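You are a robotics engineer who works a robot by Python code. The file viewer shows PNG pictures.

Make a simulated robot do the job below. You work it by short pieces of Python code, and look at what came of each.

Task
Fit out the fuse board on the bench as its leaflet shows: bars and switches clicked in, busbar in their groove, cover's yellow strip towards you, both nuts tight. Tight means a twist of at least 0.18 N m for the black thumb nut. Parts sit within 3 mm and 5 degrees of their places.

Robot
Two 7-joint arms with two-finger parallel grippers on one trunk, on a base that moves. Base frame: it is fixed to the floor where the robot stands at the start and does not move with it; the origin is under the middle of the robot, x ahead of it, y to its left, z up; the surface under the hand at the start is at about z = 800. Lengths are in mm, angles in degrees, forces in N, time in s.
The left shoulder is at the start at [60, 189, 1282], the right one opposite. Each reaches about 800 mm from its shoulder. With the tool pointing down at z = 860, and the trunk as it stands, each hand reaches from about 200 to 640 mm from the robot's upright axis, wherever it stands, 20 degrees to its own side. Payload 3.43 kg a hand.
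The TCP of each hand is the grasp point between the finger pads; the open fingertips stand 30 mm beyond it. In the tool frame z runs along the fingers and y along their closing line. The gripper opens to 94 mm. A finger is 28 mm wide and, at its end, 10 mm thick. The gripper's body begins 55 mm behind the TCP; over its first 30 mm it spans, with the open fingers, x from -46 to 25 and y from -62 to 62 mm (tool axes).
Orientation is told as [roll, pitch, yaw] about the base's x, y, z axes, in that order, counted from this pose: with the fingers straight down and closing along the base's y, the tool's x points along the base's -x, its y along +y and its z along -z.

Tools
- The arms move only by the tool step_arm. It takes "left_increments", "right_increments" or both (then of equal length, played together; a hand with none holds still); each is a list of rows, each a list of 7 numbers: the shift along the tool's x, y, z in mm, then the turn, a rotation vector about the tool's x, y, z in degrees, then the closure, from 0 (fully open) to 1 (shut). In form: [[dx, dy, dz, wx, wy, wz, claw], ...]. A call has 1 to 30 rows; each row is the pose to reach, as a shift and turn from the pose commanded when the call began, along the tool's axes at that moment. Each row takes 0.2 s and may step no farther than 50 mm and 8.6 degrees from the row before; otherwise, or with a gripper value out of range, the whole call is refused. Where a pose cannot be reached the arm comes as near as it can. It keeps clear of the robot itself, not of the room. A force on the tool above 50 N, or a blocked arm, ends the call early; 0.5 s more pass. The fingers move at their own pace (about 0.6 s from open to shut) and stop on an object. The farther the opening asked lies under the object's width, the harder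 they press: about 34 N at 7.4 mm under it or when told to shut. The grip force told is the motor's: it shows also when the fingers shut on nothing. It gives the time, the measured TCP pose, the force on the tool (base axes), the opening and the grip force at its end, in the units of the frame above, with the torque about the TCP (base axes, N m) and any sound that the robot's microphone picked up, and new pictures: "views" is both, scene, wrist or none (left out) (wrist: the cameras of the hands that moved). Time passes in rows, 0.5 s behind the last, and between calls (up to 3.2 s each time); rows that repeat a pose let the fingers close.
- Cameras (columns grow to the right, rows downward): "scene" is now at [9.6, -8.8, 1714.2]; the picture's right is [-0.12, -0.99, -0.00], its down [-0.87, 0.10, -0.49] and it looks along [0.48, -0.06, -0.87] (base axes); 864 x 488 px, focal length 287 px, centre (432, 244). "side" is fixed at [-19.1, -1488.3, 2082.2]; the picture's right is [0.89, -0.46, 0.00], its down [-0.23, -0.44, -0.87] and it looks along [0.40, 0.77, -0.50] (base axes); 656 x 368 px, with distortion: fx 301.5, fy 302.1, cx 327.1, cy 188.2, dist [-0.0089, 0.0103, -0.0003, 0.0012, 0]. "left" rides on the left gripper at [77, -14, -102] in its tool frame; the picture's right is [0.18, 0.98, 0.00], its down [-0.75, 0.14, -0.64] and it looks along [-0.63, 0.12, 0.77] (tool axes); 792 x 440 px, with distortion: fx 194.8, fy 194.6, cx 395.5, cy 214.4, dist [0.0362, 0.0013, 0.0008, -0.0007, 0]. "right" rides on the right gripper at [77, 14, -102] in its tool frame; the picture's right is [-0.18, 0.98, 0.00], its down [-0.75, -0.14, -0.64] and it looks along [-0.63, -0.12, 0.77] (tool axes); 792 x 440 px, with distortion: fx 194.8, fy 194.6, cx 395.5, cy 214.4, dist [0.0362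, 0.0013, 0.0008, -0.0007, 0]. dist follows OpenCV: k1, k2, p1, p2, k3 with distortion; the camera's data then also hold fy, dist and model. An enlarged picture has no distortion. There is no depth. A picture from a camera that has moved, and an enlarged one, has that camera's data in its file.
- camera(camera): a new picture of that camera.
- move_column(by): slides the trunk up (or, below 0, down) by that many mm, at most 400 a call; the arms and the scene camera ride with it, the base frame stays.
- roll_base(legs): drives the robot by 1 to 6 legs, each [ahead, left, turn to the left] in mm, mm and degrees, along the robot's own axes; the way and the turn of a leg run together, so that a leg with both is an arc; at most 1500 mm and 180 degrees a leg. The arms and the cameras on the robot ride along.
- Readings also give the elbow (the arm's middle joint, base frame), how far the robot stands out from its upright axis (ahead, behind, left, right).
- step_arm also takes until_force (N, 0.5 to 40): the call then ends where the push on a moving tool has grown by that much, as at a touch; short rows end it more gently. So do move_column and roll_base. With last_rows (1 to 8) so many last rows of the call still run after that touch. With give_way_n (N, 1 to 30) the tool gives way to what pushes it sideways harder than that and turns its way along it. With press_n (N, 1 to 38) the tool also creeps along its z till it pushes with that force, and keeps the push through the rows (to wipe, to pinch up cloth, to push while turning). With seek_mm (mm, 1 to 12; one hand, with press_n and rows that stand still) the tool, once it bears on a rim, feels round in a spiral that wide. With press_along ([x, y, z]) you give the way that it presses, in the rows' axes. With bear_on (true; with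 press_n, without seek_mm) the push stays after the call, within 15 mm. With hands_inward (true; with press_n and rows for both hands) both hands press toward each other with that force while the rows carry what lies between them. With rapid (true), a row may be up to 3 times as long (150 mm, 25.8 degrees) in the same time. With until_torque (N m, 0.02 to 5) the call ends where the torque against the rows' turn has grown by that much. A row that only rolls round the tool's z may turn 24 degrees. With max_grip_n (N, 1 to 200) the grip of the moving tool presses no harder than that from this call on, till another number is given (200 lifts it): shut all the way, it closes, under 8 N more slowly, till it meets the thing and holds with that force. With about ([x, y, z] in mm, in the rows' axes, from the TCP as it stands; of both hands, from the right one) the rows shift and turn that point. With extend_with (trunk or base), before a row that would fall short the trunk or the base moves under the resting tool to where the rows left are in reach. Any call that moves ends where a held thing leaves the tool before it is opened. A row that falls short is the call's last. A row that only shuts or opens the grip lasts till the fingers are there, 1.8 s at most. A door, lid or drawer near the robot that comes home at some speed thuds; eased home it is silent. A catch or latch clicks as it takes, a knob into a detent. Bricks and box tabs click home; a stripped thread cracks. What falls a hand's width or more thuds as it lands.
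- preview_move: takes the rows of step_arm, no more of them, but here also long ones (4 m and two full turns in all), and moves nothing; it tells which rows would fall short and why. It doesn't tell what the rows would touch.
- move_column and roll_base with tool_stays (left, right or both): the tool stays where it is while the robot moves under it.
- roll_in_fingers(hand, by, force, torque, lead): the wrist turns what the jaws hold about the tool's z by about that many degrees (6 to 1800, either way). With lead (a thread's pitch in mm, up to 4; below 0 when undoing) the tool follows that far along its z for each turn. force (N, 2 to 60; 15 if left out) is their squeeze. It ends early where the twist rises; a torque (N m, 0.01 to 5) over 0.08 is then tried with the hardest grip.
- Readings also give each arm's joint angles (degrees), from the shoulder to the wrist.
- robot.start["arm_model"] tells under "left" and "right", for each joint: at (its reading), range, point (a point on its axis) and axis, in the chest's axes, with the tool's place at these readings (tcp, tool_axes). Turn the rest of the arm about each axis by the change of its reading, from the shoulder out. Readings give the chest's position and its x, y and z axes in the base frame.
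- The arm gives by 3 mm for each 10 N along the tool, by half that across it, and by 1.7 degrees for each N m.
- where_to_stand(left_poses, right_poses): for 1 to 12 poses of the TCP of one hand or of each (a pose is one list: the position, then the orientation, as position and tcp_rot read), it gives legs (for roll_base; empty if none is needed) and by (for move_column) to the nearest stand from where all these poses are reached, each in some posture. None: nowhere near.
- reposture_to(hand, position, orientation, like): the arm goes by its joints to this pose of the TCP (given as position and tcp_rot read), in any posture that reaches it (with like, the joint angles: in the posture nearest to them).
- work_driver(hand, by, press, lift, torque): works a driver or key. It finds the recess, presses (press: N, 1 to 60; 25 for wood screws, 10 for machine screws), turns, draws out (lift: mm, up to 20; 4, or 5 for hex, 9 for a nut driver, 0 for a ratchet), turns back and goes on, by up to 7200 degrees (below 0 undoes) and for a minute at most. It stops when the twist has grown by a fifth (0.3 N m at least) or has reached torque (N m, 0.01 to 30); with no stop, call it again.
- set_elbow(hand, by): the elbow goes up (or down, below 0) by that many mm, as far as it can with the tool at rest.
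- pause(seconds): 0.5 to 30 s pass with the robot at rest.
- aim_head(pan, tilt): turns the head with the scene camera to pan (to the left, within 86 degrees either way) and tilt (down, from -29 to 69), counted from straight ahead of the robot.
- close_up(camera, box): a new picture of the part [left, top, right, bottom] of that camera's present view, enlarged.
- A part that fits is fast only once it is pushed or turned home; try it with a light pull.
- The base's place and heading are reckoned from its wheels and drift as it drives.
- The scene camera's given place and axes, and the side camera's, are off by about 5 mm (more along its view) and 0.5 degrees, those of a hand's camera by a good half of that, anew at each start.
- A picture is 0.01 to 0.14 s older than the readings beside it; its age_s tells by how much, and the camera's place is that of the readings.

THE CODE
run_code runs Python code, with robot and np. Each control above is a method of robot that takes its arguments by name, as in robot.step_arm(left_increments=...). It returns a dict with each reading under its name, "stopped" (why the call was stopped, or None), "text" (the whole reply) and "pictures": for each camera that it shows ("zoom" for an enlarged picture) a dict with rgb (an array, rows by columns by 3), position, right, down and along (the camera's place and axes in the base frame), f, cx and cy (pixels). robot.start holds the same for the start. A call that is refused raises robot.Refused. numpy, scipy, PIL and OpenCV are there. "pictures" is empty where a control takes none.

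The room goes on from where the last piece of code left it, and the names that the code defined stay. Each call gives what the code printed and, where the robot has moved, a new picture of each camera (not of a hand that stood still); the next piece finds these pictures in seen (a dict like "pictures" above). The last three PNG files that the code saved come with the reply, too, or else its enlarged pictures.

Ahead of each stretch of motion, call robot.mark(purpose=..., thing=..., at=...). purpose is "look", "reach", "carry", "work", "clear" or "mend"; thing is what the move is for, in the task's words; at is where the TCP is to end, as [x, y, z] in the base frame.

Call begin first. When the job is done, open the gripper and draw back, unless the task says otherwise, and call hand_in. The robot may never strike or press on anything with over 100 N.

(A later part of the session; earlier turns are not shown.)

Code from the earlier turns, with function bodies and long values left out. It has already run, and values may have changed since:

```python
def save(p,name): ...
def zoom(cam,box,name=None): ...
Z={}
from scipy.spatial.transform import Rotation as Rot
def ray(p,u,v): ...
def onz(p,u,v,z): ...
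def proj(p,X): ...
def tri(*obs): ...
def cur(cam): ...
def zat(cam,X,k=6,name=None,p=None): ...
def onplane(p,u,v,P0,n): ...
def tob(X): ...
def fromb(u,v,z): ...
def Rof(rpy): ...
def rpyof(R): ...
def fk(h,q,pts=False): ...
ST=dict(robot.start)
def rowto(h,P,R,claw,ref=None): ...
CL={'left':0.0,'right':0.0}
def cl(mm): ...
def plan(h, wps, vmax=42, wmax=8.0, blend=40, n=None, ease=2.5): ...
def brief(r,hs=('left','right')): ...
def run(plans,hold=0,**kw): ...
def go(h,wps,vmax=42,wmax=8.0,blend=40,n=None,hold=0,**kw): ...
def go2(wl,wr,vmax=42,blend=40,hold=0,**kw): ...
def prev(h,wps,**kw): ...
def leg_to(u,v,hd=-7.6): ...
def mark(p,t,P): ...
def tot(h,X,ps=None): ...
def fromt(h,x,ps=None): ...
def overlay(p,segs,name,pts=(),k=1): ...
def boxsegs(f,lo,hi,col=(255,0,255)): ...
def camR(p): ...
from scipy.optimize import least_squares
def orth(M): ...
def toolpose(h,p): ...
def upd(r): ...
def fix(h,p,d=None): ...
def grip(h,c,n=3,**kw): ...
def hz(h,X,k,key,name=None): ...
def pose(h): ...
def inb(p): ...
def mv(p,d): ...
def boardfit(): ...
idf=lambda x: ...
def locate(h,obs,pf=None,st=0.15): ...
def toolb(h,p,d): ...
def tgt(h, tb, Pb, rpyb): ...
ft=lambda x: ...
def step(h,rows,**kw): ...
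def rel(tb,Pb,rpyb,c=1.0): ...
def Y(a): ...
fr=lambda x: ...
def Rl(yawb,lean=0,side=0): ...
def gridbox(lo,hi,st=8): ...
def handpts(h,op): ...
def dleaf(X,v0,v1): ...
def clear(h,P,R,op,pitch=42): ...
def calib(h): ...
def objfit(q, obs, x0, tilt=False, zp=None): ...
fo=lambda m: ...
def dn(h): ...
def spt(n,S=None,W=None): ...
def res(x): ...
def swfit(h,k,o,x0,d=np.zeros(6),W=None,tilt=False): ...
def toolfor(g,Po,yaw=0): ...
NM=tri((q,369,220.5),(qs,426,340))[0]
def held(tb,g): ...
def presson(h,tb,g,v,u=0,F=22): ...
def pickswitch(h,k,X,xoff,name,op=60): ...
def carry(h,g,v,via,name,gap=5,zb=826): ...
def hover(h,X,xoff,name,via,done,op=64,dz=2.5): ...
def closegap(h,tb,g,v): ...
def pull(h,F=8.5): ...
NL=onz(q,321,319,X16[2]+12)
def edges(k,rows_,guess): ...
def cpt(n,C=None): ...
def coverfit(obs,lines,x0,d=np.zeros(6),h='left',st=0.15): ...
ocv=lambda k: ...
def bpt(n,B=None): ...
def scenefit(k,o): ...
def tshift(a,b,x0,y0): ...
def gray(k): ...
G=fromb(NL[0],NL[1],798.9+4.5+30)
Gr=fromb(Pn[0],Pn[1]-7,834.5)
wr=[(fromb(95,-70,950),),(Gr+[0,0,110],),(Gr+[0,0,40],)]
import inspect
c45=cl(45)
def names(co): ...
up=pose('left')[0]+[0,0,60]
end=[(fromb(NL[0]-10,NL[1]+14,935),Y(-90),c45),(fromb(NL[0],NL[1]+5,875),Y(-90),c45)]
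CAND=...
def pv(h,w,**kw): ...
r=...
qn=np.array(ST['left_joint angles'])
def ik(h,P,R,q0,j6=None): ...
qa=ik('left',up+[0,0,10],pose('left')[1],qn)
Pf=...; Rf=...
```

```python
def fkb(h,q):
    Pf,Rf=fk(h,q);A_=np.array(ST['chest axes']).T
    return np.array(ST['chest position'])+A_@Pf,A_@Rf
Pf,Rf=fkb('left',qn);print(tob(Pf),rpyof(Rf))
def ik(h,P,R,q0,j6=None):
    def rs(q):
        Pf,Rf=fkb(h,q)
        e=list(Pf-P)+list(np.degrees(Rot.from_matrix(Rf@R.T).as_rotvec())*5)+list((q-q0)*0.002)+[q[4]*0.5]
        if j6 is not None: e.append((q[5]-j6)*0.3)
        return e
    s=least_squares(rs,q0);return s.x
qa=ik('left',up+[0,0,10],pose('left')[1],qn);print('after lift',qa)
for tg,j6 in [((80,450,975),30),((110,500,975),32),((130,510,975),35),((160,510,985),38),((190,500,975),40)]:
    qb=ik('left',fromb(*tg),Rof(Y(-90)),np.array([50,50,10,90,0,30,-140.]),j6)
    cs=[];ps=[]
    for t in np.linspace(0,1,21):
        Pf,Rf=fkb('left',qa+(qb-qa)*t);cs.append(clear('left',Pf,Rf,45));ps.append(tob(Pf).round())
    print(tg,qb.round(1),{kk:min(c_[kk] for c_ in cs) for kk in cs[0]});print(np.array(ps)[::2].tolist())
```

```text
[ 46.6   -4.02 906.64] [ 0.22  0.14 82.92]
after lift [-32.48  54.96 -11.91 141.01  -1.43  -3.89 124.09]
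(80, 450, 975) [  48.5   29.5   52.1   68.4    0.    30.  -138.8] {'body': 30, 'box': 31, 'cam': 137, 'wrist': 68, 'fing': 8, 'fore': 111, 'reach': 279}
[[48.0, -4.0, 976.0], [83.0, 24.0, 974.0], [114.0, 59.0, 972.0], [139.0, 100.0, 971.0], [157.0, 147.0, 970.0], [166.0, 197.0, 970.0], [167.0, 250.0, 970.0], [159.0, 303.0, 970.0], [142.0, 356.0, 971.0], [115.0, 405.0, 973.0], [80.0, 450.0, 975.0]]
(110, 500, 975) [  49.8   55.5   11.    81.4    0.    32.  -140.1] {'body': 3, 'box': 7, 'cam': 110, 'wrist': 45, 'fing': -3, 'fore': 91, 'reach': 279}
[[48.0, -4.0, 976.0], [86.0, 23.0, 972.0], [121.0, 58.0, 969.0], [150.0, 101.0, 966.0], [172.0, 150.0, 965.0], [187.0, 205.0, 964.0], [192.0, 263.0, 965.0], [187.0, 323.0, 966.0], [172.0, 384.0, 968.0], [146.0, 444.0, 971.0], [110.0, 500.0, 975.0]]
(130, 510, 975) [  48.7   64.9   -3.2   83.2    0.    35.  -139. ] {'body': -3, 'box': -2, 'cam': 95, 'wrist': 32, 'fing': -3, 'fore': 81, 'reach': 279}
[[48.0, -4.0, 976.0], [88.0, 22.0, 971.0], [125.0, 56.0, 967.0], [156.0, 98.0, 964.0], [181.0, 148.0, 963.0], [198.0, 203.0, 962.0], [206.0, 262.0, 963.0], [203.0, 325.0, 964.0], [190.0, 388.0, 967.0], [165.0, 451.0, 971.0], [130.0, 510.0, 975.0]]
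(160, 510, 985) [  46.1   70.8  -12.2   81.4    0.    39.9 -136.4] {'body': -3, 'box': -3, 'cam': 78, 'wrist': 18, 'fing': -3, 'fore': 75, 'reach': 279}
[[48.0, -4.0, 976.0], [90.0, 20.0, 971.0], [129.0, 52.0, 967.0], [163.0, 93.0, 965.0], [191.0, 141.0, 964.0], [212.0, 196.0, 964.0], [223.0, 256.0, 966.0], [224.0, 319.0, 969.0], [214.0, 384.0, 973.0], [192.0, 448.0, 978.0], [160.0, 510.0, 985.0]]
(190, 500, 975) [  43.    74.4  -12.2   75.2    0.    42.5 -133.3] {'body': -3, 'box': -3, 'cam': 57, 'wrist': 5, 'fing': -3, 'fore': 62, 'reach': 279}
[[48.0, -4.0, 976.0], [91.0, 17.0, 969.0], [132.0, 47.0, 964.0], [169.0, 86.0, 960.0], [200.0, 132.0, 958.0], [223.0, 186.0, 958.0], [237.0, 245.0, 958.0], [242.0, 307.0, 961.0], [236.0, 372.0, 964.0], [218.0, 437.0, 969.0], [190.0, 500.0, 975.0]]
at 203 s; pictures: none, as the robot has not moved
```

```python
upP=fromb(44,-2,985)
for j6a in (-5,0):
  qa=ik('left',upP,pose('left')[1],qn,j6a);print('after lift',qa)
  for tg,j6 in [((50,400,995),27),((50,440,995),29),((60,450,995),30),((40,470,995),30)]:
    qb=ik('left',fromb(*tg),Rof(Y(-90)),np.array([50,50,10,90,0,30,-140.]),j6)
    cs=[];ps=[]
    for t in np.linspace(0,1,21):
        Pf,Rf=fkb('left',qa+(qb-qa)*t);cs.append(clear('left',Pf,Rf,45));ps.append(tob(Pf).round())
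    print(tg,qb.round(1),{kk:min(c_[kk] for c_ in cs) for kk in cs[0]},np.array(ps)[:,0].max())
print(ST['stands out'],ST['trunk travel left (down, up)'],tob(ST['left_elbow']),ST['left_force'])
```

```text
after lift [-32.65  53.12 -12.1  142.67  -1.37  -3.54 124.22]
(50, 400, 995) [  46.8   11.7   66.    75.3    0.    27.  -137.1] {'body': 71, 'box': 70, 'cam': 164, 'wrist': 106, 'fing': 49, 'fore': 148, 'reach': 275} 138.0
(50, 440, 995) [  50.9   20.2   57.2   73.6    0.    29.  -141.2] {'body': 59, 'box': 57, 'cam': 157, 'wrist': 93, 'fing': 36, 'fore': 136, 'reach': 275} 150.0
(60, 450, 995) [  50.7   24.2   52.8   73.1    0.    30.  -141. ] {'body': 51, 'box': 50, 'cam': 153, 'wrist': 86, 'fing': 28, 'fore': 130, 'reach': 275} 157.0
(40, 470, 995) [  54.7   25.7   50.5   73.8    0.    30.  -145.1] {'body': 55, 'box': 52, 'cam': 151, 'wrist': 87, 'fing': 31, 'fore': 131, 'reach': 275} 155.0
after lift [-32.71  34.45  21.63 124.12  -0.01  -0.02 122.92]
(50, 400, 995) [  46.8   11.7   66.    75.3    0.    27.  -137.1] {'body': 75, 'box': 75, 'cam': 168, 'wrist': 111, 'fing': 53, 'fore': 151, 'reach': 275} 128.0
(50, 440, 995) [  50.9   20.2   57.2   73.6    0.    29.  -141.2] {'body': 63, 'box': 62, 'cam': 161, 'wrist': 98, 'fing': 41, 'fore': 140, 'reach': 275} 141.0
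(60, 450, 995) [  50.7   24.2   52.8   73.1    0.    30.  -141. ] {'body': 55, 'box': 55, 'cam': 157, 'wrist': 91, 'fing': 33, 'fore': 134, 'reach': 275} 149.0
(40, 470, 995) [  54.7   25.7   50.5   73.8    0.    30.  -145.1] {'body': 59, 'box': 57, 'cam': 156, 'wrist': 92, 'fing': 35, 'fore': 134, 'reach': 275} 148.0
[376.0, 261.0, 278.0, 337.0] [-842.0, 148.0] [  42.43    1.83 1383.8 ] [-0.2, -0.2, -0.2]
at 203 s; pictures: none, as the robot has not moved
```

```python
print(ST['left_opening'])
c0=cl(ST['left_opening'])
mark('clear','cover',pose('left')[0]+[0,0,80])
r=step('left',[[0,0,-z_,0,0,0,c_] for z_,c_ in [(5,c0),(18,c0),(40,c0),(62,c45),(75,c45),(80,c45)]])
qn=np.array(ST['left_joint angles'])
qb=ik('left',fromb(50,420,995),Rof(Y(-90)),np.array([50,50,10,90,0,30,-140.]),26)
cs=[];ps=[]
for t in np.linspace(0,1,21):
    Pf,Rf=fkb('left',qn+(qb-qn)*t);cs.append(clear('left',Pf,Rf,45));ps.append(tob(Pf).round())
print(qb.round(1),{kk:min(c_[kk] for c_ in cs) for kk in cs[0]},np.array(ps)[::2].tolist())
```

```text
64.1
t 204.8 stopped: None
  left bench [ 48.99  -4.26 986.2 ] rot [0.2, -0.1, 82.8] F [0.0, 0.3, 0.0] T [-0.02, -0.01, 0.01] open 45.3 grip 0.0 q [-32.8, 33.1, 23.8, 122.1, 0.6, 1.1, 122.3]
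  * left joints allow a turn about the tool's z of : [360.0, -210.0]
  * stops so far : 1, the hardest at 65 N
[  48.9   18.9   56.1   79.     0.    26.  -139.2] {'body': 70, 'box': 70, 'cam': 164, 'wrist': 105, 'fing': 48, 'fore': 146, 'reach': 278} [[47.0, -4.0, 986.0], [75.0, 26.0, 985.0], [98.0, 62.0, 985.0], [117.0, 102.0, 985.0], [129.0, 146.0, 985.0], [134.0, 192.0, 986.0], [133.0, 240.0, 987.0], [123.0, 288.0, 988.0], [106.0, 334.0, 990.0], [82.0, 379.0, 992.0], [50.0, 420.0, 995.0]]
at 205 s; pictures: scene, left, side
```

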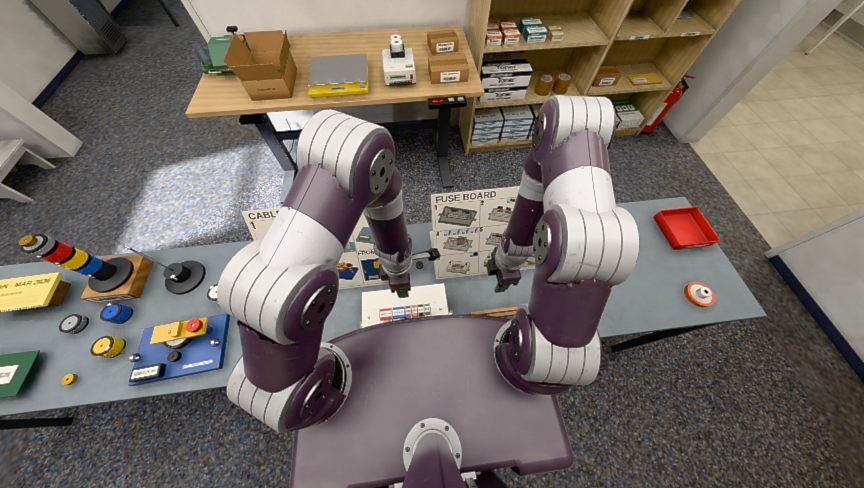

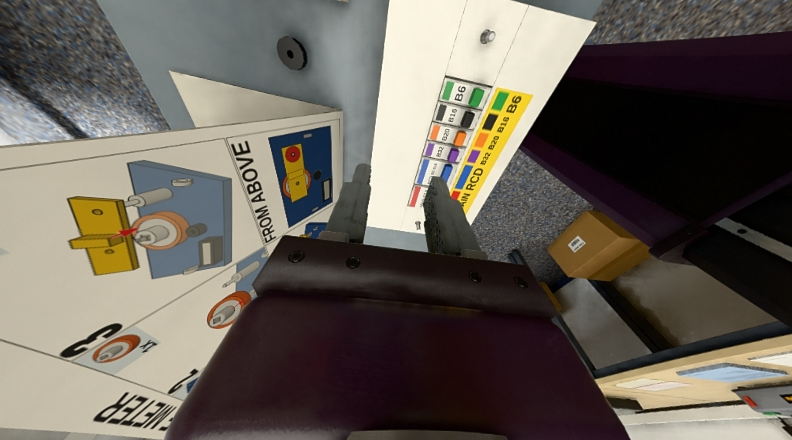

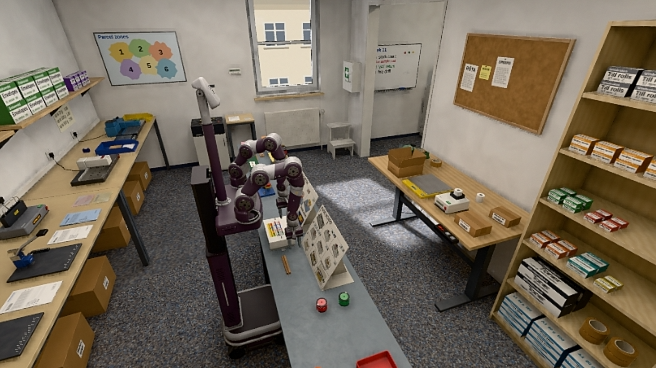

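```python
mark('reach','black thumb nut',G)
try:
    r=upd(robot.reposture_to(hand='left',position=[float(a) for a in fromb(50,420,995)],orientation=[float(a) for a in Y(-90)],like=[float(a) for a in qb]))
    brief(r)
except robot.Refused as e: print('refused',e)
```

```text
t 209.7 stopped: None
  left bench [ 50.26 419.53 994.1 ] rot [-0.4, 0.0, -97.6] F [0.2, -0.2, 0.0] T [-0.01, 0.0, 0.02] open 45.3 grip 0.1 q [48.7, 36.6, 21.4, 104.7, -0.6, 17.5, -138.5]
  right bench [  44.17 -271.34  953.8 ] rot [0.1, -0.1, 82.5] F [-0.6, 0.0, 0.4] T [0.01, -0.02, -0.03] open 44.9 grip 0.1 q [10.7, 36.2, 28.3, 127.0, -0.6, -11.5, -99.8]
  * stops so far : 1, the hardest at 65 N
at 210 s; pictures: scene, left, side
```

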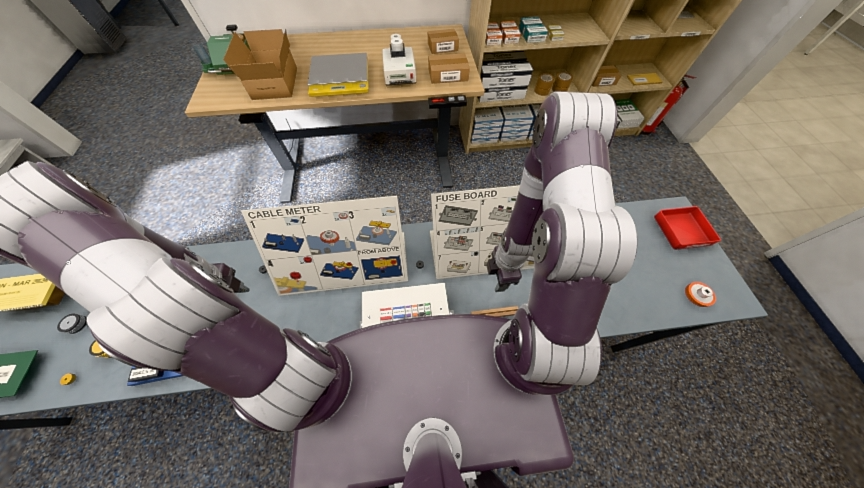

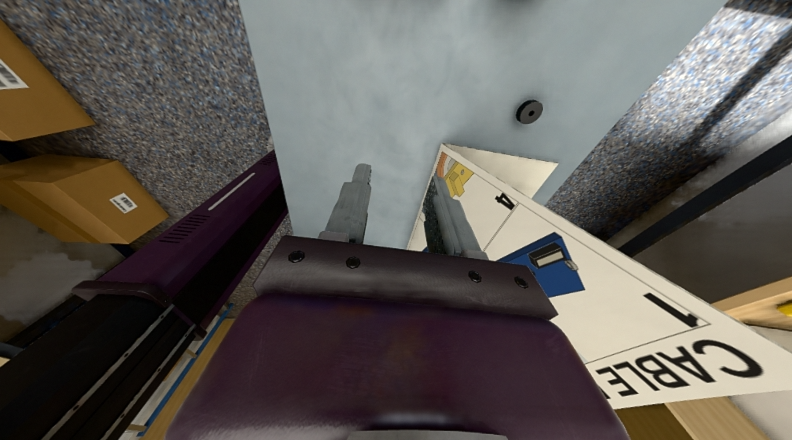

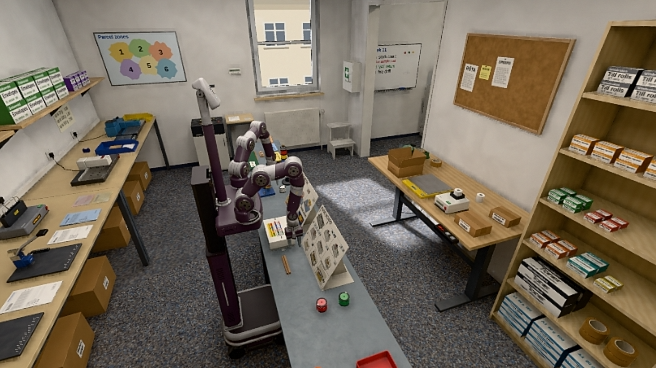

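```python
q=hz('left',fromb(*NL),6,'ln0','ln0.png');print('pred',proj(q,fromb(*NL)))
pf_=fix('left',cur('left'))
print('leaf corner',tob(onz(pf_,443,144,799)))
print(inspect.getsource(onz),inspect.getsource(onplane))
wl=[(fromb(120,485,975),Y(-90),c45),(fromb(NL[0],NL[1]+14,940),),(fromb(NL[0],NL[1]+5,875),)]
print([ (tob(w[0]),w[1:]) for w in wr],tob(Gr))
prev('left',wl);prev('right',wr)
for h,w in (('left',wl),('right',wr)):
    cs=[clear(h,P_,R_,94*(1-c_)) for P_,R_,c_ in plan(h,w,n=40)]
    print(h,{kk:min(c_[kk] for c_ in cs) for kk in cs[0]})
```

```text
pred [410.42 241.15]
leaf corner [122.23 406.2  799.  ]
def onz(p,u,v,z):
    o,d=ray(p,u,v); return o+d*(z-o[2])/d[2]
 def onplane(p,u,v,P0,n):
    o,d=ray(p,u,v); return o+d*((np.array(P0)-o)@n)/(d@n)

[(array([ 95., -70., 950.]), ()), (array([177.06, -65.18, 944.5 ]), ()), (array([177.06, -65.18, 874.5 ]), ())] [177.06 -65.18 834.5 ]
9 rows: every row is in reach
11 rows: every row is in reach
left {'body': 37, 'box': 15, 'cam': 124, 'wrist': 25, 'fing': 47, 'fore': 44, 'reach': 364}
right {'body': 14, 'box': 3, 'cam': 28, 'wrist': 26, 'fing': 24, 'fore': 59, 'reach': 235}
at 210 s; pictures: scene, side, ln0.png
```

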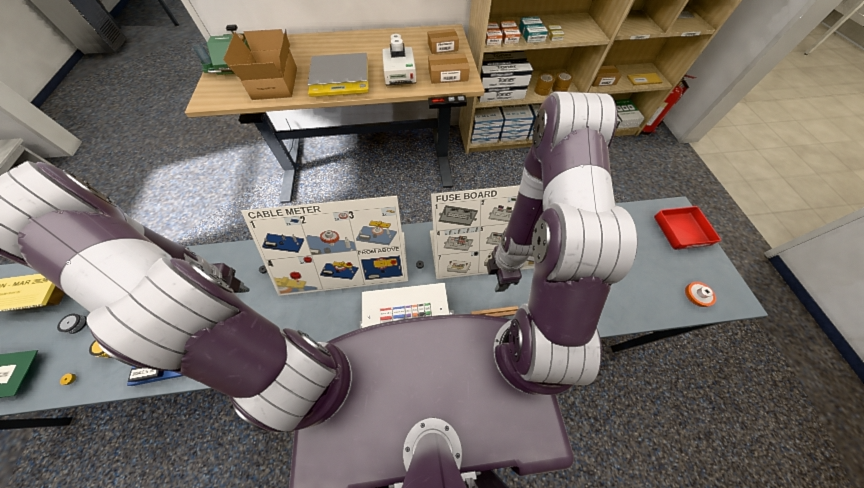

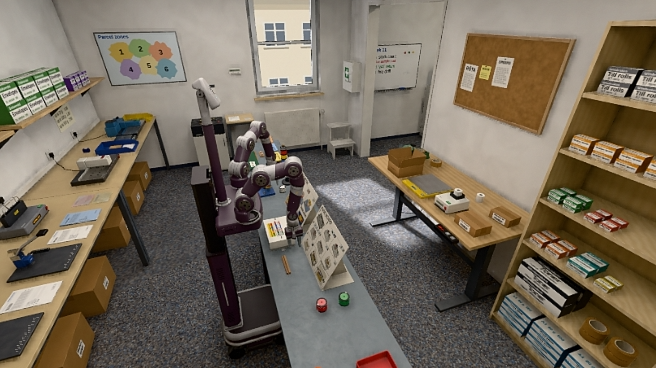

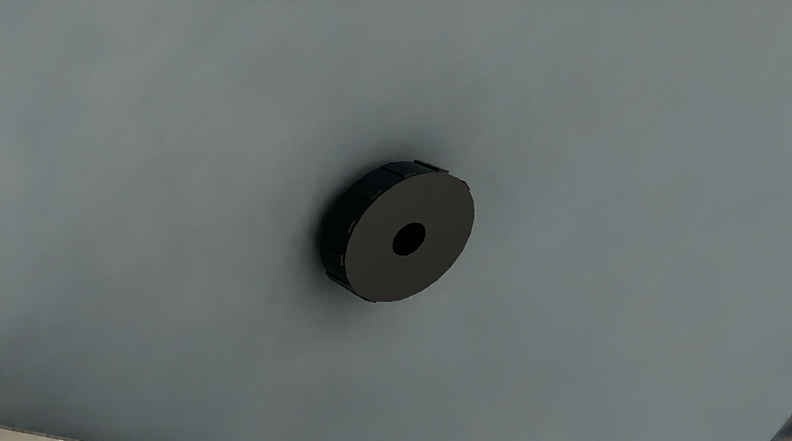

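```python
wr1=[(fromb(85,-90,950),),(fromb(130,-66,935),)]
n_=max(len(plan('left',wl)),len(plan('right',wr1)))+2
pls={'left':plan('left',wl,n=n_),'right':plan('right',wr1,n=n_)}
for h in pls:
    cs=[clear(h,P_,R_,94*(1-c_)) for P_,R_,c_ in pls[h]];print(h,{kk:min(c_[kk] for c_ in cs) for kk in cs[0]})
t_=robot.preview_move(**{h+'_increments':[rowto(h,*x_) for x_ in pls[h]] for h in pls})['text'];print(t_)
if 'every row' in t_:
    mark('reach','black thumb nuts',G)
    r=run(pls)
```

```text
left {'body': 37, 'box': 15, 'cam': 124, 'wrist': 25, 'fing': 47, 'fore': 44, 'reach': 368}
right {'body': 36, 'box': 68, 'cam': 99, 'wrist': 90, 'fing': 31, 'fore': 126, 'reach': 235}
every row is in reach
t 212.3 stopped: None
  left bench [216.05 472.93 873.5 ] rot [0.2, -0.3, -97.6] F [0.4, 0.4, 0.4] T [0.01, -0.02, 0.0] open 45.3 grip 0.1 q [38.8, 80.6, 6.3, 53.2, 0.3, 39.7, -129.4]
  right bench [128.98 -65.42 939.3 ] rot [0.2, 0.0, 82.5] F [0.6, 0.9, 1.0] T [-0.02, -0.01, -0.02] open 44.9 grip 0.1 q [-27.3, 47.6, 18.5, 105.0, 0.8, 8.8, -63.2]
  * left joints allow a turn about the tool's z of : [40.0, -300.0]
  * right joints allow a turn about the tool's z of : [230.0, -110.0]
  * stops so far : 1, the hardest at 65 N
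at 212 s; pictures: scene, right, left, side
```

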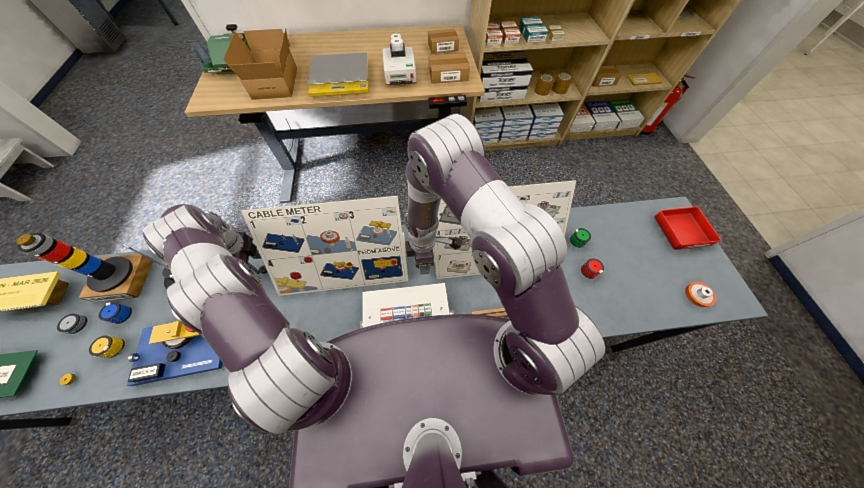

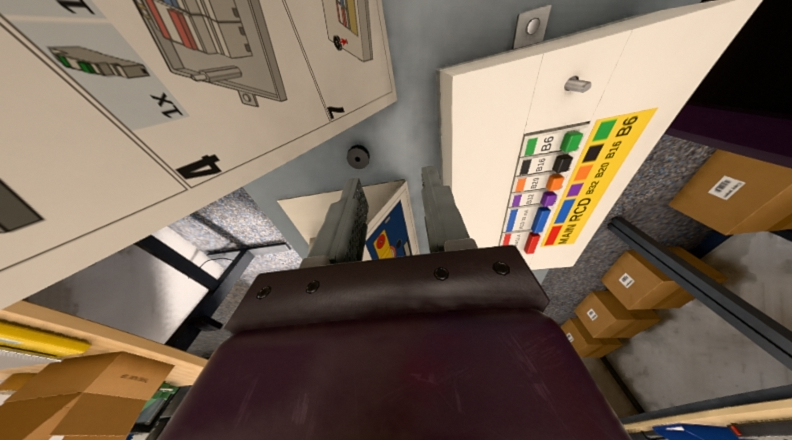

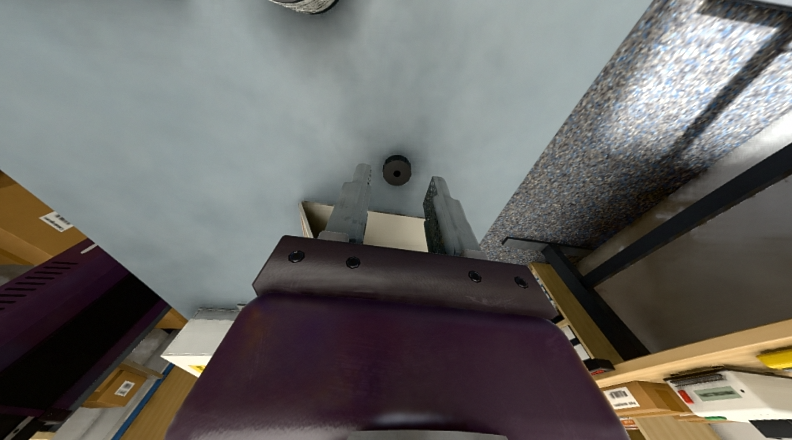

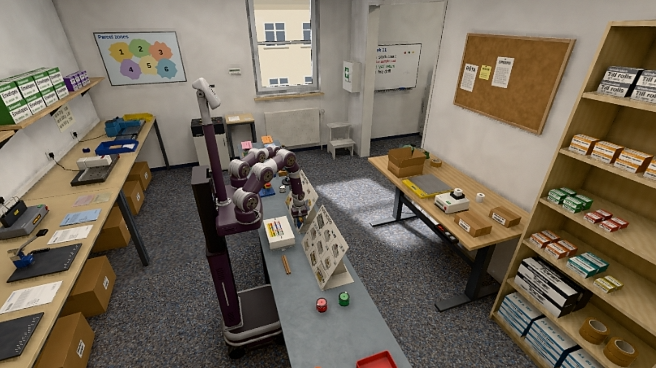

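```python
print(ST['chest position'],tob(pose('right')[0]),tob(pose('left')[0]))
q=hz('left',fromb(*NL),6,'ln1','ln1.png');print('pred',proj(q,fromb(*NL)))
NMr=NM-np.array([2.6,-0.3,-0.7])
q=hz('right',fromb(*NMr),5,'rn1','rn1.png');print('pred',proj(q,fromb(*NMr)),[ (n,proj(inb(q),bpt(n)-[2.6,-.3,-.7])) for n in ('leafL',)])
q=hz('right',fromb(0,-70,873),4,'rn1b','rn1b.png');print([(n,proj(inb(q),bpt(n)-[2.6,-.3,-.7]).round(1)) for n in ('sR','S6nFR','S6nRR','T6FR','T6FL','T5FR','T5FL','T4FR','T4FL','T3FR','T3FL')])
```

```text
[170.0, 64.5, 1265.7] [128.94 -65.59 939.18] [215.72 472.42 873.12]
pred [414.32 240.1 ]
pred [388.91 236.47] [('leafL', array([639.75, 350.7 ]))]
[('sR', array([532.2,  55.5])), ('S6nFR', array([548.5, 197.9])), ('S6nRR', array([304.2, 240.6])), ('T6FR', array([354. , 243.8])), ('T6FL', array([336.3, 311.4])), ('T5FR', array([331.3, 330.5])), ('T5FL', array([315.9, 389.3])), ('T4FR', array([311.5, 406. ])), ('T4FL', array([298. , 457.7])), ('T3FR', array([294.1, 472.4])), ('T3FL', array([282.1, 518.2]))]
at 212 s; pictures: ln1.png, rn1.png, rn1b.png
```

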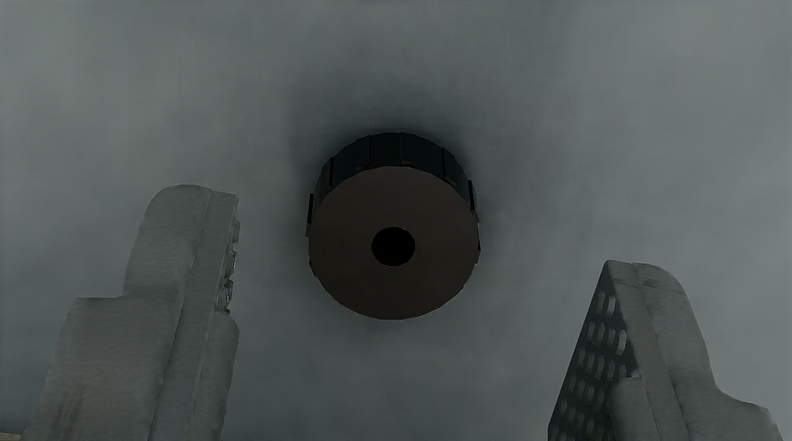

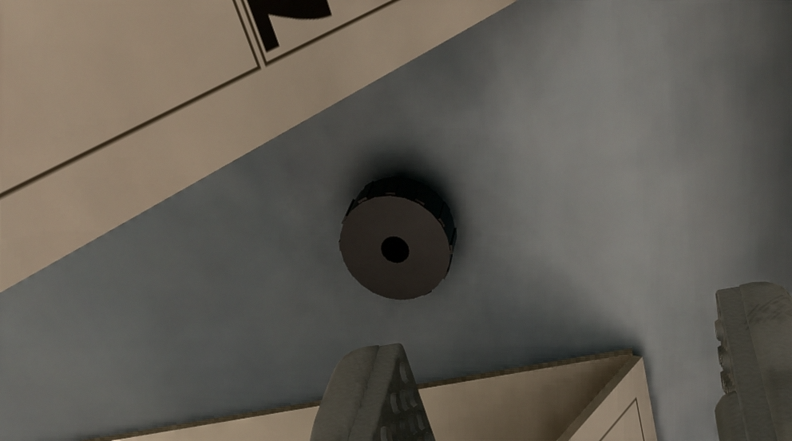

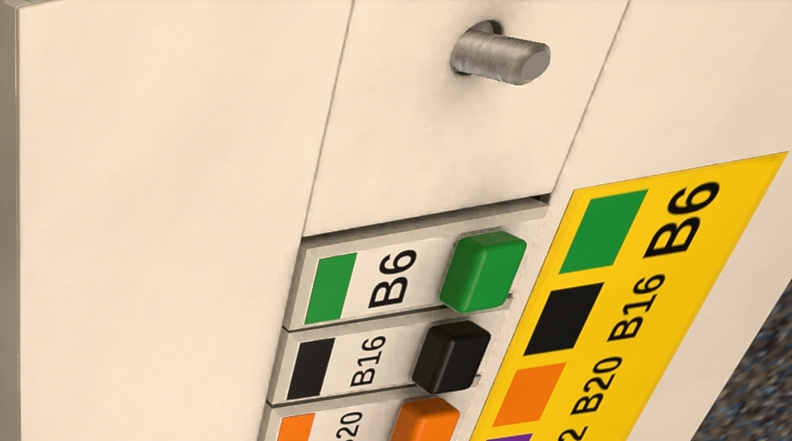

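```python
dR,tbR=locate('right',[('rn1b',{'sR':(536.5,65),'T6FR':(357,252),'T6FL':(340.5,319.5),'T5FR':(335,338.5),'T5FL':(320,396),'T4FR':(317,413)}),('rn1',{'nut':(395.3,249.5),'leafL':(641,356)})])
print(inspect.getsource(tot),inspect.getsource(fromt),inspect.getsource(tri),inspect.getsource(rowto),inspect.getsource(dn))
def intool(h,key):
    q=fix(h,Z[key]);P,R=toolpose(h,Z[key]);q=dict(q)
    q['position']=R.T@(np.array(q['position'])-P)
    for k in('right','down','along'): q[k]=R.T@np.array(q[k])
    return q
ql=fix('left',Z['ln1'])
Xl=onz(ql,393.5,246.2,810.9);print('left nut',tob(Xl),'diam',np.linalg.norm(onz(ql,309,243,810.9)-onz(ql,478.5,243,810.9)),np.linalg.norm(onz(ql,393,166,810.9)-onz(ql,393,319.5,810.9)))
q0_=fix('left',Z['ln0']);print(tob(onz(q0_,409,239,810.9)))
P_,R_=toolpose('left',Z['ln1']);print('tool',tob(P_),rpyof(R_),R_.T@(Xl-P_))
qr=mv(inb(fix('right',Z['rn1'])),dR);print('mid nut',onz(qr,395.3,249.5,812),np.linalg.norm(onz(qr,339.5,241,812)-onz(qr,450,255,812)))
```

```text
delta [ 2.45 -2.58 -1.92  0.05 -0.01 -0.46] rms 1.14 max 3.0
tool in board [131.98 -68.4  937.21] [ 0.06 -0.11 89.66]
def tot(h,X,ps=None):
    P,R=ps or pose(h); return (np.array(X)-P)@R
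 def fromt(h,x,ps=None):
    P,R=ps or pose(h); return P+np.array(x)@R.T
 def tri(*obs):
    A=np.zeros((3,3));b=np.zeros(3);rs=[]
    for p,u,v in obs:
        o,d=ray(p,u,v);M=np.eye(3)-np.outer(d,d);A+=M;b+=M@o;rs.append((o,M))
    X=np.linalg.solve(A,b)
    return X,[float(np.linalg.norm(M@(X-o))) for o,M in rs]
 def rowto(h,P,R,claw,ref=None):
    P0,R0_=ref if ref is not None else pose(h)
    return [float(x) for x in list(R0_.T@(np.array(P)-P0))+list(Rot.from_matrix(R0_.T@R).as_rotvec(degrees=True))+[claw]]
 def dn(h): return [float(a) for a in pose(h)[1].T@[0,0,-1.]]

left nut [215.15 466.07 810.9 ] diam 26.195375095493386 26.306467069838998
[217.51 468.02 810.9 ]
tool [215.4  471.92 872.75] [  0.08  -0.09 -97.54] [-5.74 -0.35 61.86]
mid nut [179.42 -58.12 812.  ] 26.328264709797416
at 212 s; pictures: none, as the robot has not moved
```

```python
Pl,Rl_=pose('left');GL=Pl+Rl_@np.array([-5.74,-0.35,61.86-24.3])
Ph,Rh=tgt('right',tbR,[179.4,-65.0,866],[0,0,90])
Pm,_=tgt('right',tbR,[172,-66.5,905],[0,0,90])
pls={'left':plan('left',[(GL+[0,0,18],Y(-90)),(GL,)],n=8,blend=8),'right':plan('right',[(Pm,Rh),(Ph,)],n=8)}
cs=[clear('right',P_+fromb(2.5,-2.6,-1.9)-fromb(0,0,0),R_,45) for P_,R_,c_ in pls['right']];print({kk:min(c_[kk] for c_ in cs) for kk in cs[0]})
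t_=robot.preview_move(**{h+'_increments':[rowto(h,*x_) for x_ in pls[h]] for h in pls})['text'];print(t_)
mark('reach','black thumb nuts',GL)
if 'every row' in t_: r=run(pls)
print(ST['chest position'])
q=hz('left',fromt('left',[0,0,24.3]),5,'ln2','ln2.png');print(proj(intool('left','ln2'),[0,0,24.3]))
q=hz('right',fromt('right',[-7,0,54]),5,'rn2','rn2.png');print(proj(intool('right','rn2'),[-7,0,54]))
```

```text
{'body': 14, 'box': 2, 'cam': 22, 'wrist': 23, 'fing': 23, 'fore': 55, 'reach': 357}
every row is in reach
t 214.3 stopped: None
  left bench [219.49 466.02 838.9 ] rot [0.0, 0.3, -97.6] F [0.1, 0.6, 0.0] T [-0.03, -0.01, 0.01] open 45.3 grip 0.0 q [37.9, 87.1, 5.5, 47.9, -0.2, 39.2, -128.1]
  right bench [175.86 -63.6  864.9 ] rot [0.0, 0.2, 83.0] F [-0.7, 0.2, -0.1] T [-0.01, -0.03, 0.01] open 44.9 grip 0.0 q [-24.6, 64.1, 16.2, 87.6, -0.6, 12.1, -65.1]
  * left joints allow a turn about the tool's z of : [40.0, -300.0]
  * right joints allow a turn about the tool's z of : [230.0, -100.0]
  * stops so far : 1, the hardest at 65 N
[170.3, 64.4, 1265.7]
[410.33 237.74]
[380.84 246.37]
at 214 s; pictures: scene, right, left, side, ln2.png, rn2.png
```

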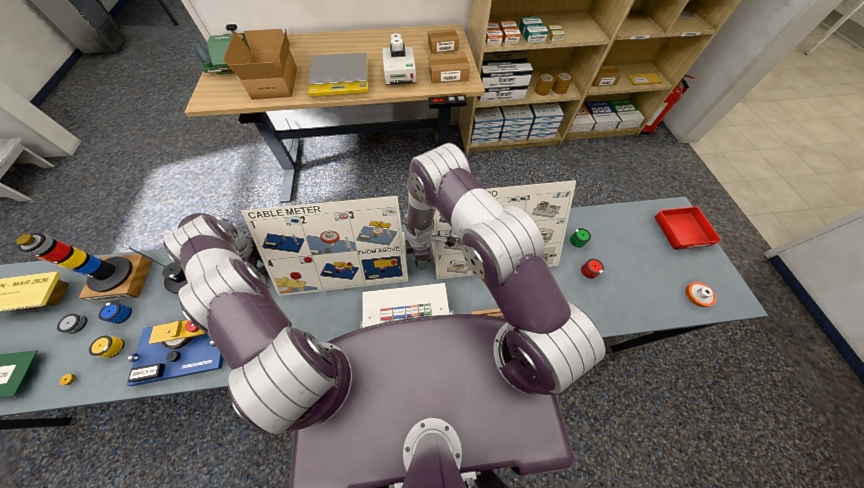

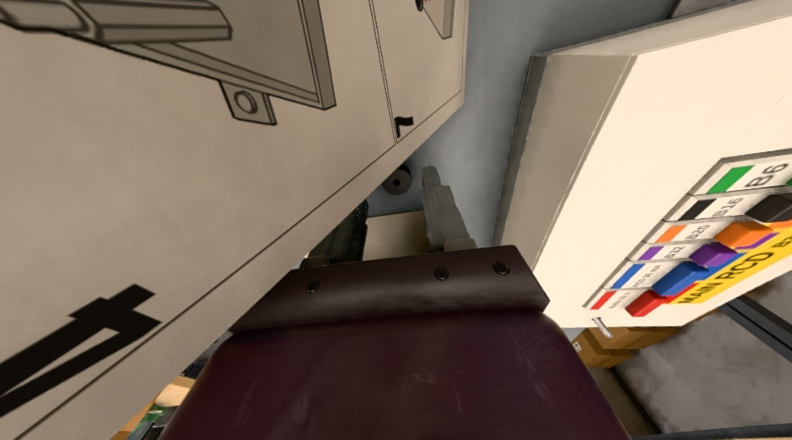

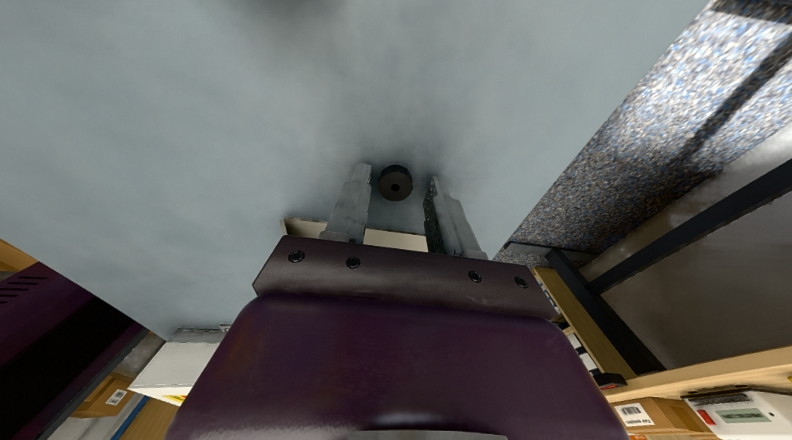

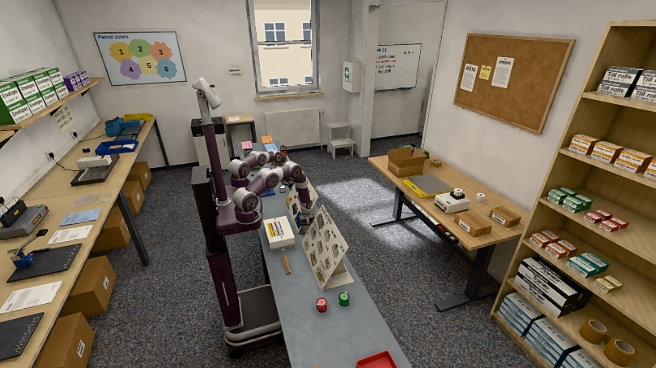

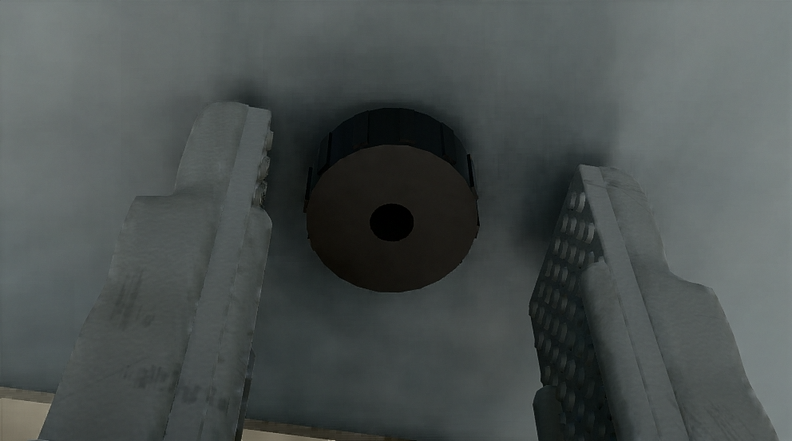

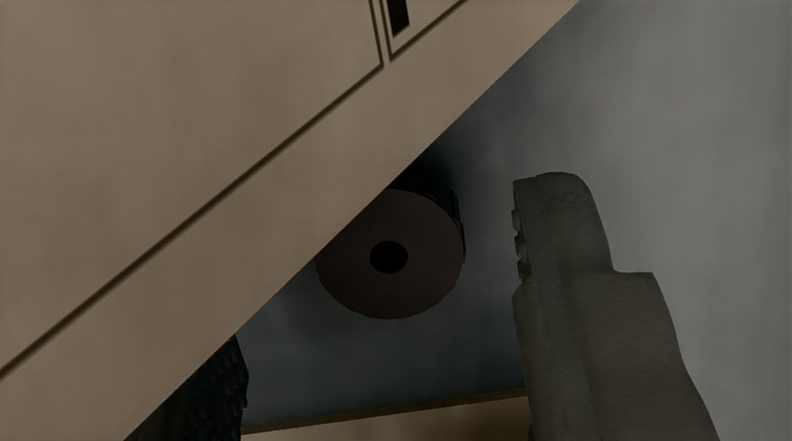

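```python
def nutfit(h,key,hole,rim,z0,rad=13.12,sz=3):
    q=intool(h,key)
    def rs(x):
        e=list((proj(q,x)-np.array(hole))*0.15/0.1)
        for uv in rim: e.append((np.linalg.norm(onz(q,*uv,x[2])[:2]-x[:2])-rad)/0.12)
        return e+[(x[2]-z0)/sz]
    s=least_squares(rs,[0,0,z0]);print(h,'nut top in tool',s.x,np.round(s.fun,1));return s.x
nl=nutfit('left','ln2',(391.7,222.2),[(307,216),(478,222),(393,144.5),(391,292.5)],27.5)
nr=nutfit('right','rn2',(388.7,257),[(463,257),(390,319),(400,189.5),(316.5,266)],52.5)
```

```text
left nut top in tool [ 1.05 -3.03 26.09] [ 0.7  0.5 -0.8  0.   0.2  0.7 -0.5]
right nut top in tool [-8.54  1.18 52.53] [ 0.4  0.  -0.3  0.5  0.4 -0.6  0. ]
at 214 s; pictures: none, as the robot has not moved
```

```python
q=intool('left','ln2');print([onplane(q,*uv,np.array([0,22.6,0]),np.array([0,1.,0])) for uv in [(580,167),(530,305)]])
fr=[0.15,0.5,0.85,1,1]
dl=nl-[0,0,24.2];dr=nr-[-6.3,0,24.2]
mark('reach','black thumb nuts',fromt('right',dr))
r=upd(robot.step_arm(left_increments=[[*map(float,dl*f),0,0,0,c45] for f in fr],right_increments=[[*map(float,dr*f),0,0,0,CL['right']] for f in fr]));brief(r)
q=hz('left',fromt('left',[0,0,24.3]),5,'ln3','ln3.png');print(proj(intool('left','ln3'),[0,0,24.2]))
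q=hz('right',fromt('right',[-6,0,24]),5,'rn3','rn3.png');print(proj(intool('right','rn3'),[-6.3,0,24.2]))
```

```text
[array([15.04, 22.6 , 27.14]), array([-11.59,  22.6 ,  28.14])]
t 215.6 stopped: None
  left bench [216.84 467.79 836.8 ] rot [0.0, 0.3, -97.6] F [0.2, -0.3, -0.2] T [-0.03, 0.03, -0.02] open 45.3 grip 0.0 q [38.1, 87.1, 5.7, 48.1, -0.2, 38.8, -128.3]
  right bench [175.58 -60.01 836.7 ] rot [-0.1, 0.1, 83.0] F [0.9, -0.3, 0.3] T [0.0, 0.02, 0.04] open 44.9 grip 0.1 q [-25.1, 69.1, 16.2, 83.3, -0.6, 11.2, -64.6]
  * left joints allow a turn about the tool's z of : [40.0, -300.0]
  * right joints allow a turn about the tool's z of : [230.0, -100.0]
  * stops so far : 1, the hardest at 65 N
[413.04 243.2 ]
[377.59 249.83]
at 216 s; pictures: scene, right, side, ln3.png, rn3.png
```

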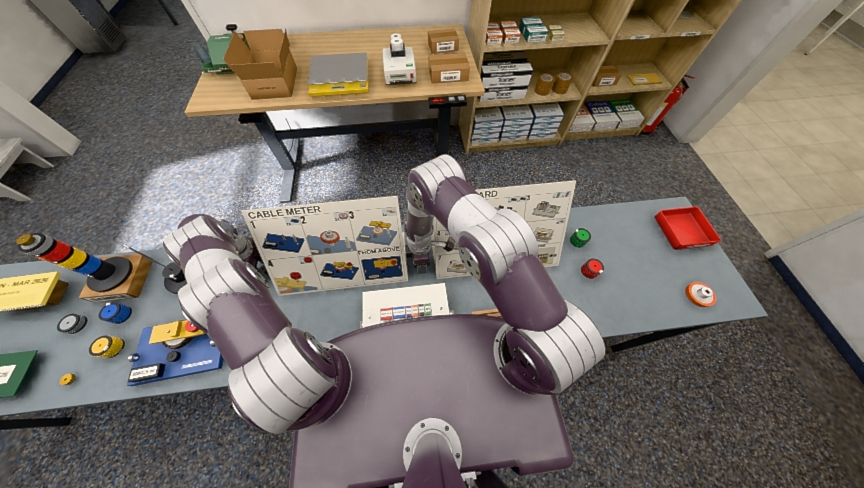

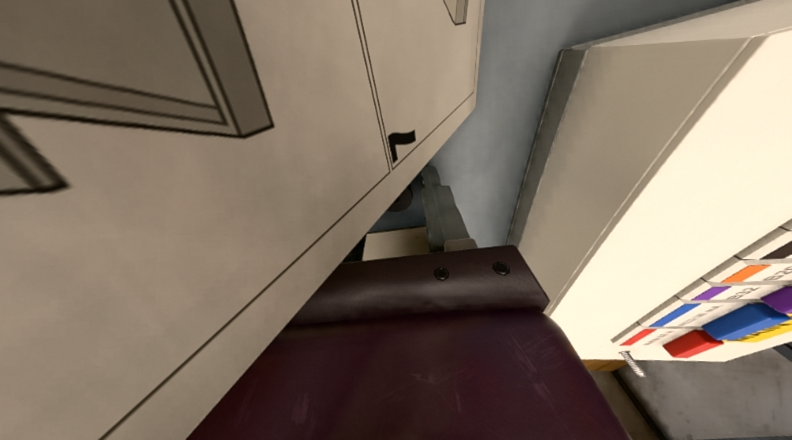

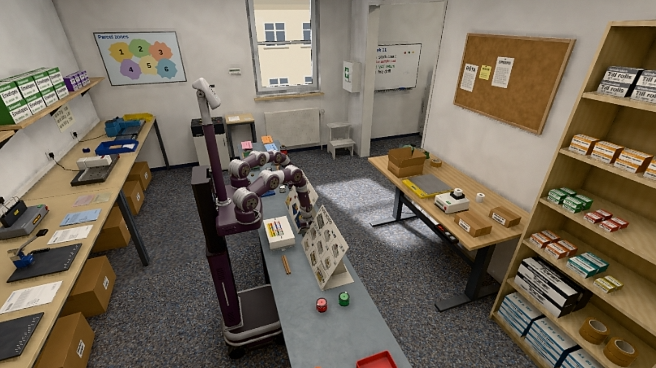

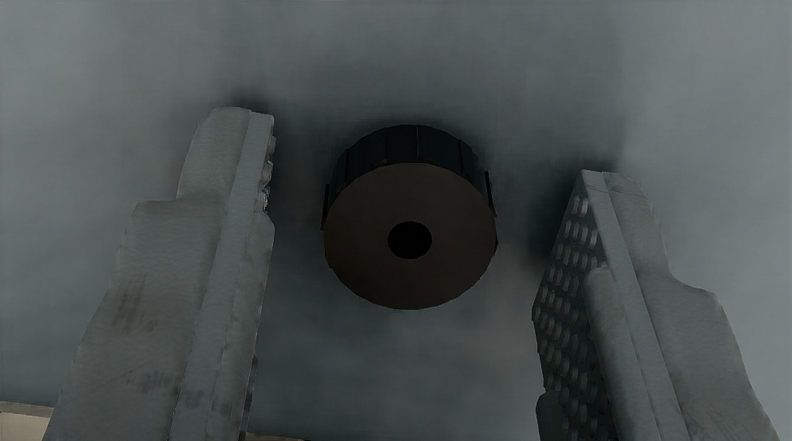

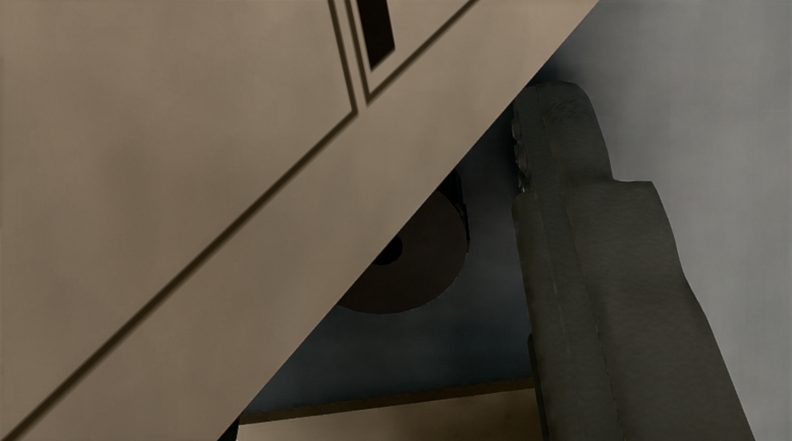

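```python
r=upd(robot.step_arm(left_increments=[[0,0,0,0,0,0,1]]*2,right_increments=[[0,0,0,0,0,0,1]]*2,max_grip_n=25));CL['left']=CL['right']=1.0;brief(r)
ok=all(21<ST[h+'_opening']<28 for h in('left','right')) and not r['stopped']
if ok:
    PL=pose('left')[0];PR=pose('right')[0]
    mark('carry','black thumb nuts',fromb(0,-104,915))
    r=go2([(PL+[0,0,25],),(PL+fromb(-8,14,115)-fromb(0,0,0),)],[(PR+[0,0,25]+fromb(0,-1,0)-fromb(0,0,0),),(PR+fromb(-8,-3,110)-fromb(0,0,0),)],vmax=30,blend=15)
    q=hz('left',fromt('left',[0,0,24.3]),5,'ln4','ln4.png');print(proj(intool('left','ln4'),[0,0,24.2]))
    q=hz('right',fromt('right',[-6,0,24]),5,'rn4','rn4.png');print(proj(intool('right','rn4'),[-6.3,0,24.2]))
```

```text
t 217.2 stopped: None
  left bench [216.38 467.42 837.  ] rot [0.1, -0.1, -97.6] F [0.5, 0.3, 1.0] T [0.01, 0.0, -0.04] open 23.4 grip 20.1 q [38.2, 87.1, 5.7, 48.1, 0.2, 39.0, -128.7]
  right bench [175.85 -59.77 837.3 ] rot [0.1, -0.2, 82.9] F [0.2, -0.1, 3.3] T [-0.02, 0.01, -0.01] open 24.9 grip 20.3 q [-24.9, 69.0, 16.3, 83.4, 0.9, 11.1, -66.2]
  * left_mean force : [-0.11, -0.11, -0.03]
  * right_mean force : [0.31, 0.14, 0.38]
  * left joints allow a turn about the tool's z of : [40.0, -300.0]
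  * right joints allow a turn about the tool's z of : [230.0, -100.0]
  * stops so far : 1, the hardest at 65 N
t 219.0 stopped: None
  left bench [207.42 483.18 951.  ] rot [0.0, -0.1, -97.6] F [-0.4, 0.2, -1.8] T [-0.02, 0.01, 0.0] open 23.4 grip 20.4 q [40.1, 66.9, 8.3, 62.8, 0.2, 42.0, -130.6]
  right bench [165.95 -61.19 945.1 ] rot [0.1, -0.2, 82.9] F [0.7, 0.2, -0.9] T [-0.02, 0.02, 0.02] open 24.9 grip 20.5 q [-25.2, 49.5, 16.6, 97.9, 0.7, 15.9, -65.7]
  * left joints allow a turn about the tool's z of : [40.0, -300.0]
  * right joints allow a turn about the tool's z of : [230.0, -100.0]
  * stops so far : 1, the hardest at 65 N
[413.45 242.19]
[376.1 247.7]
at 219 s; pictures: scene, right, left, side, ln4.png, rn4.png
```

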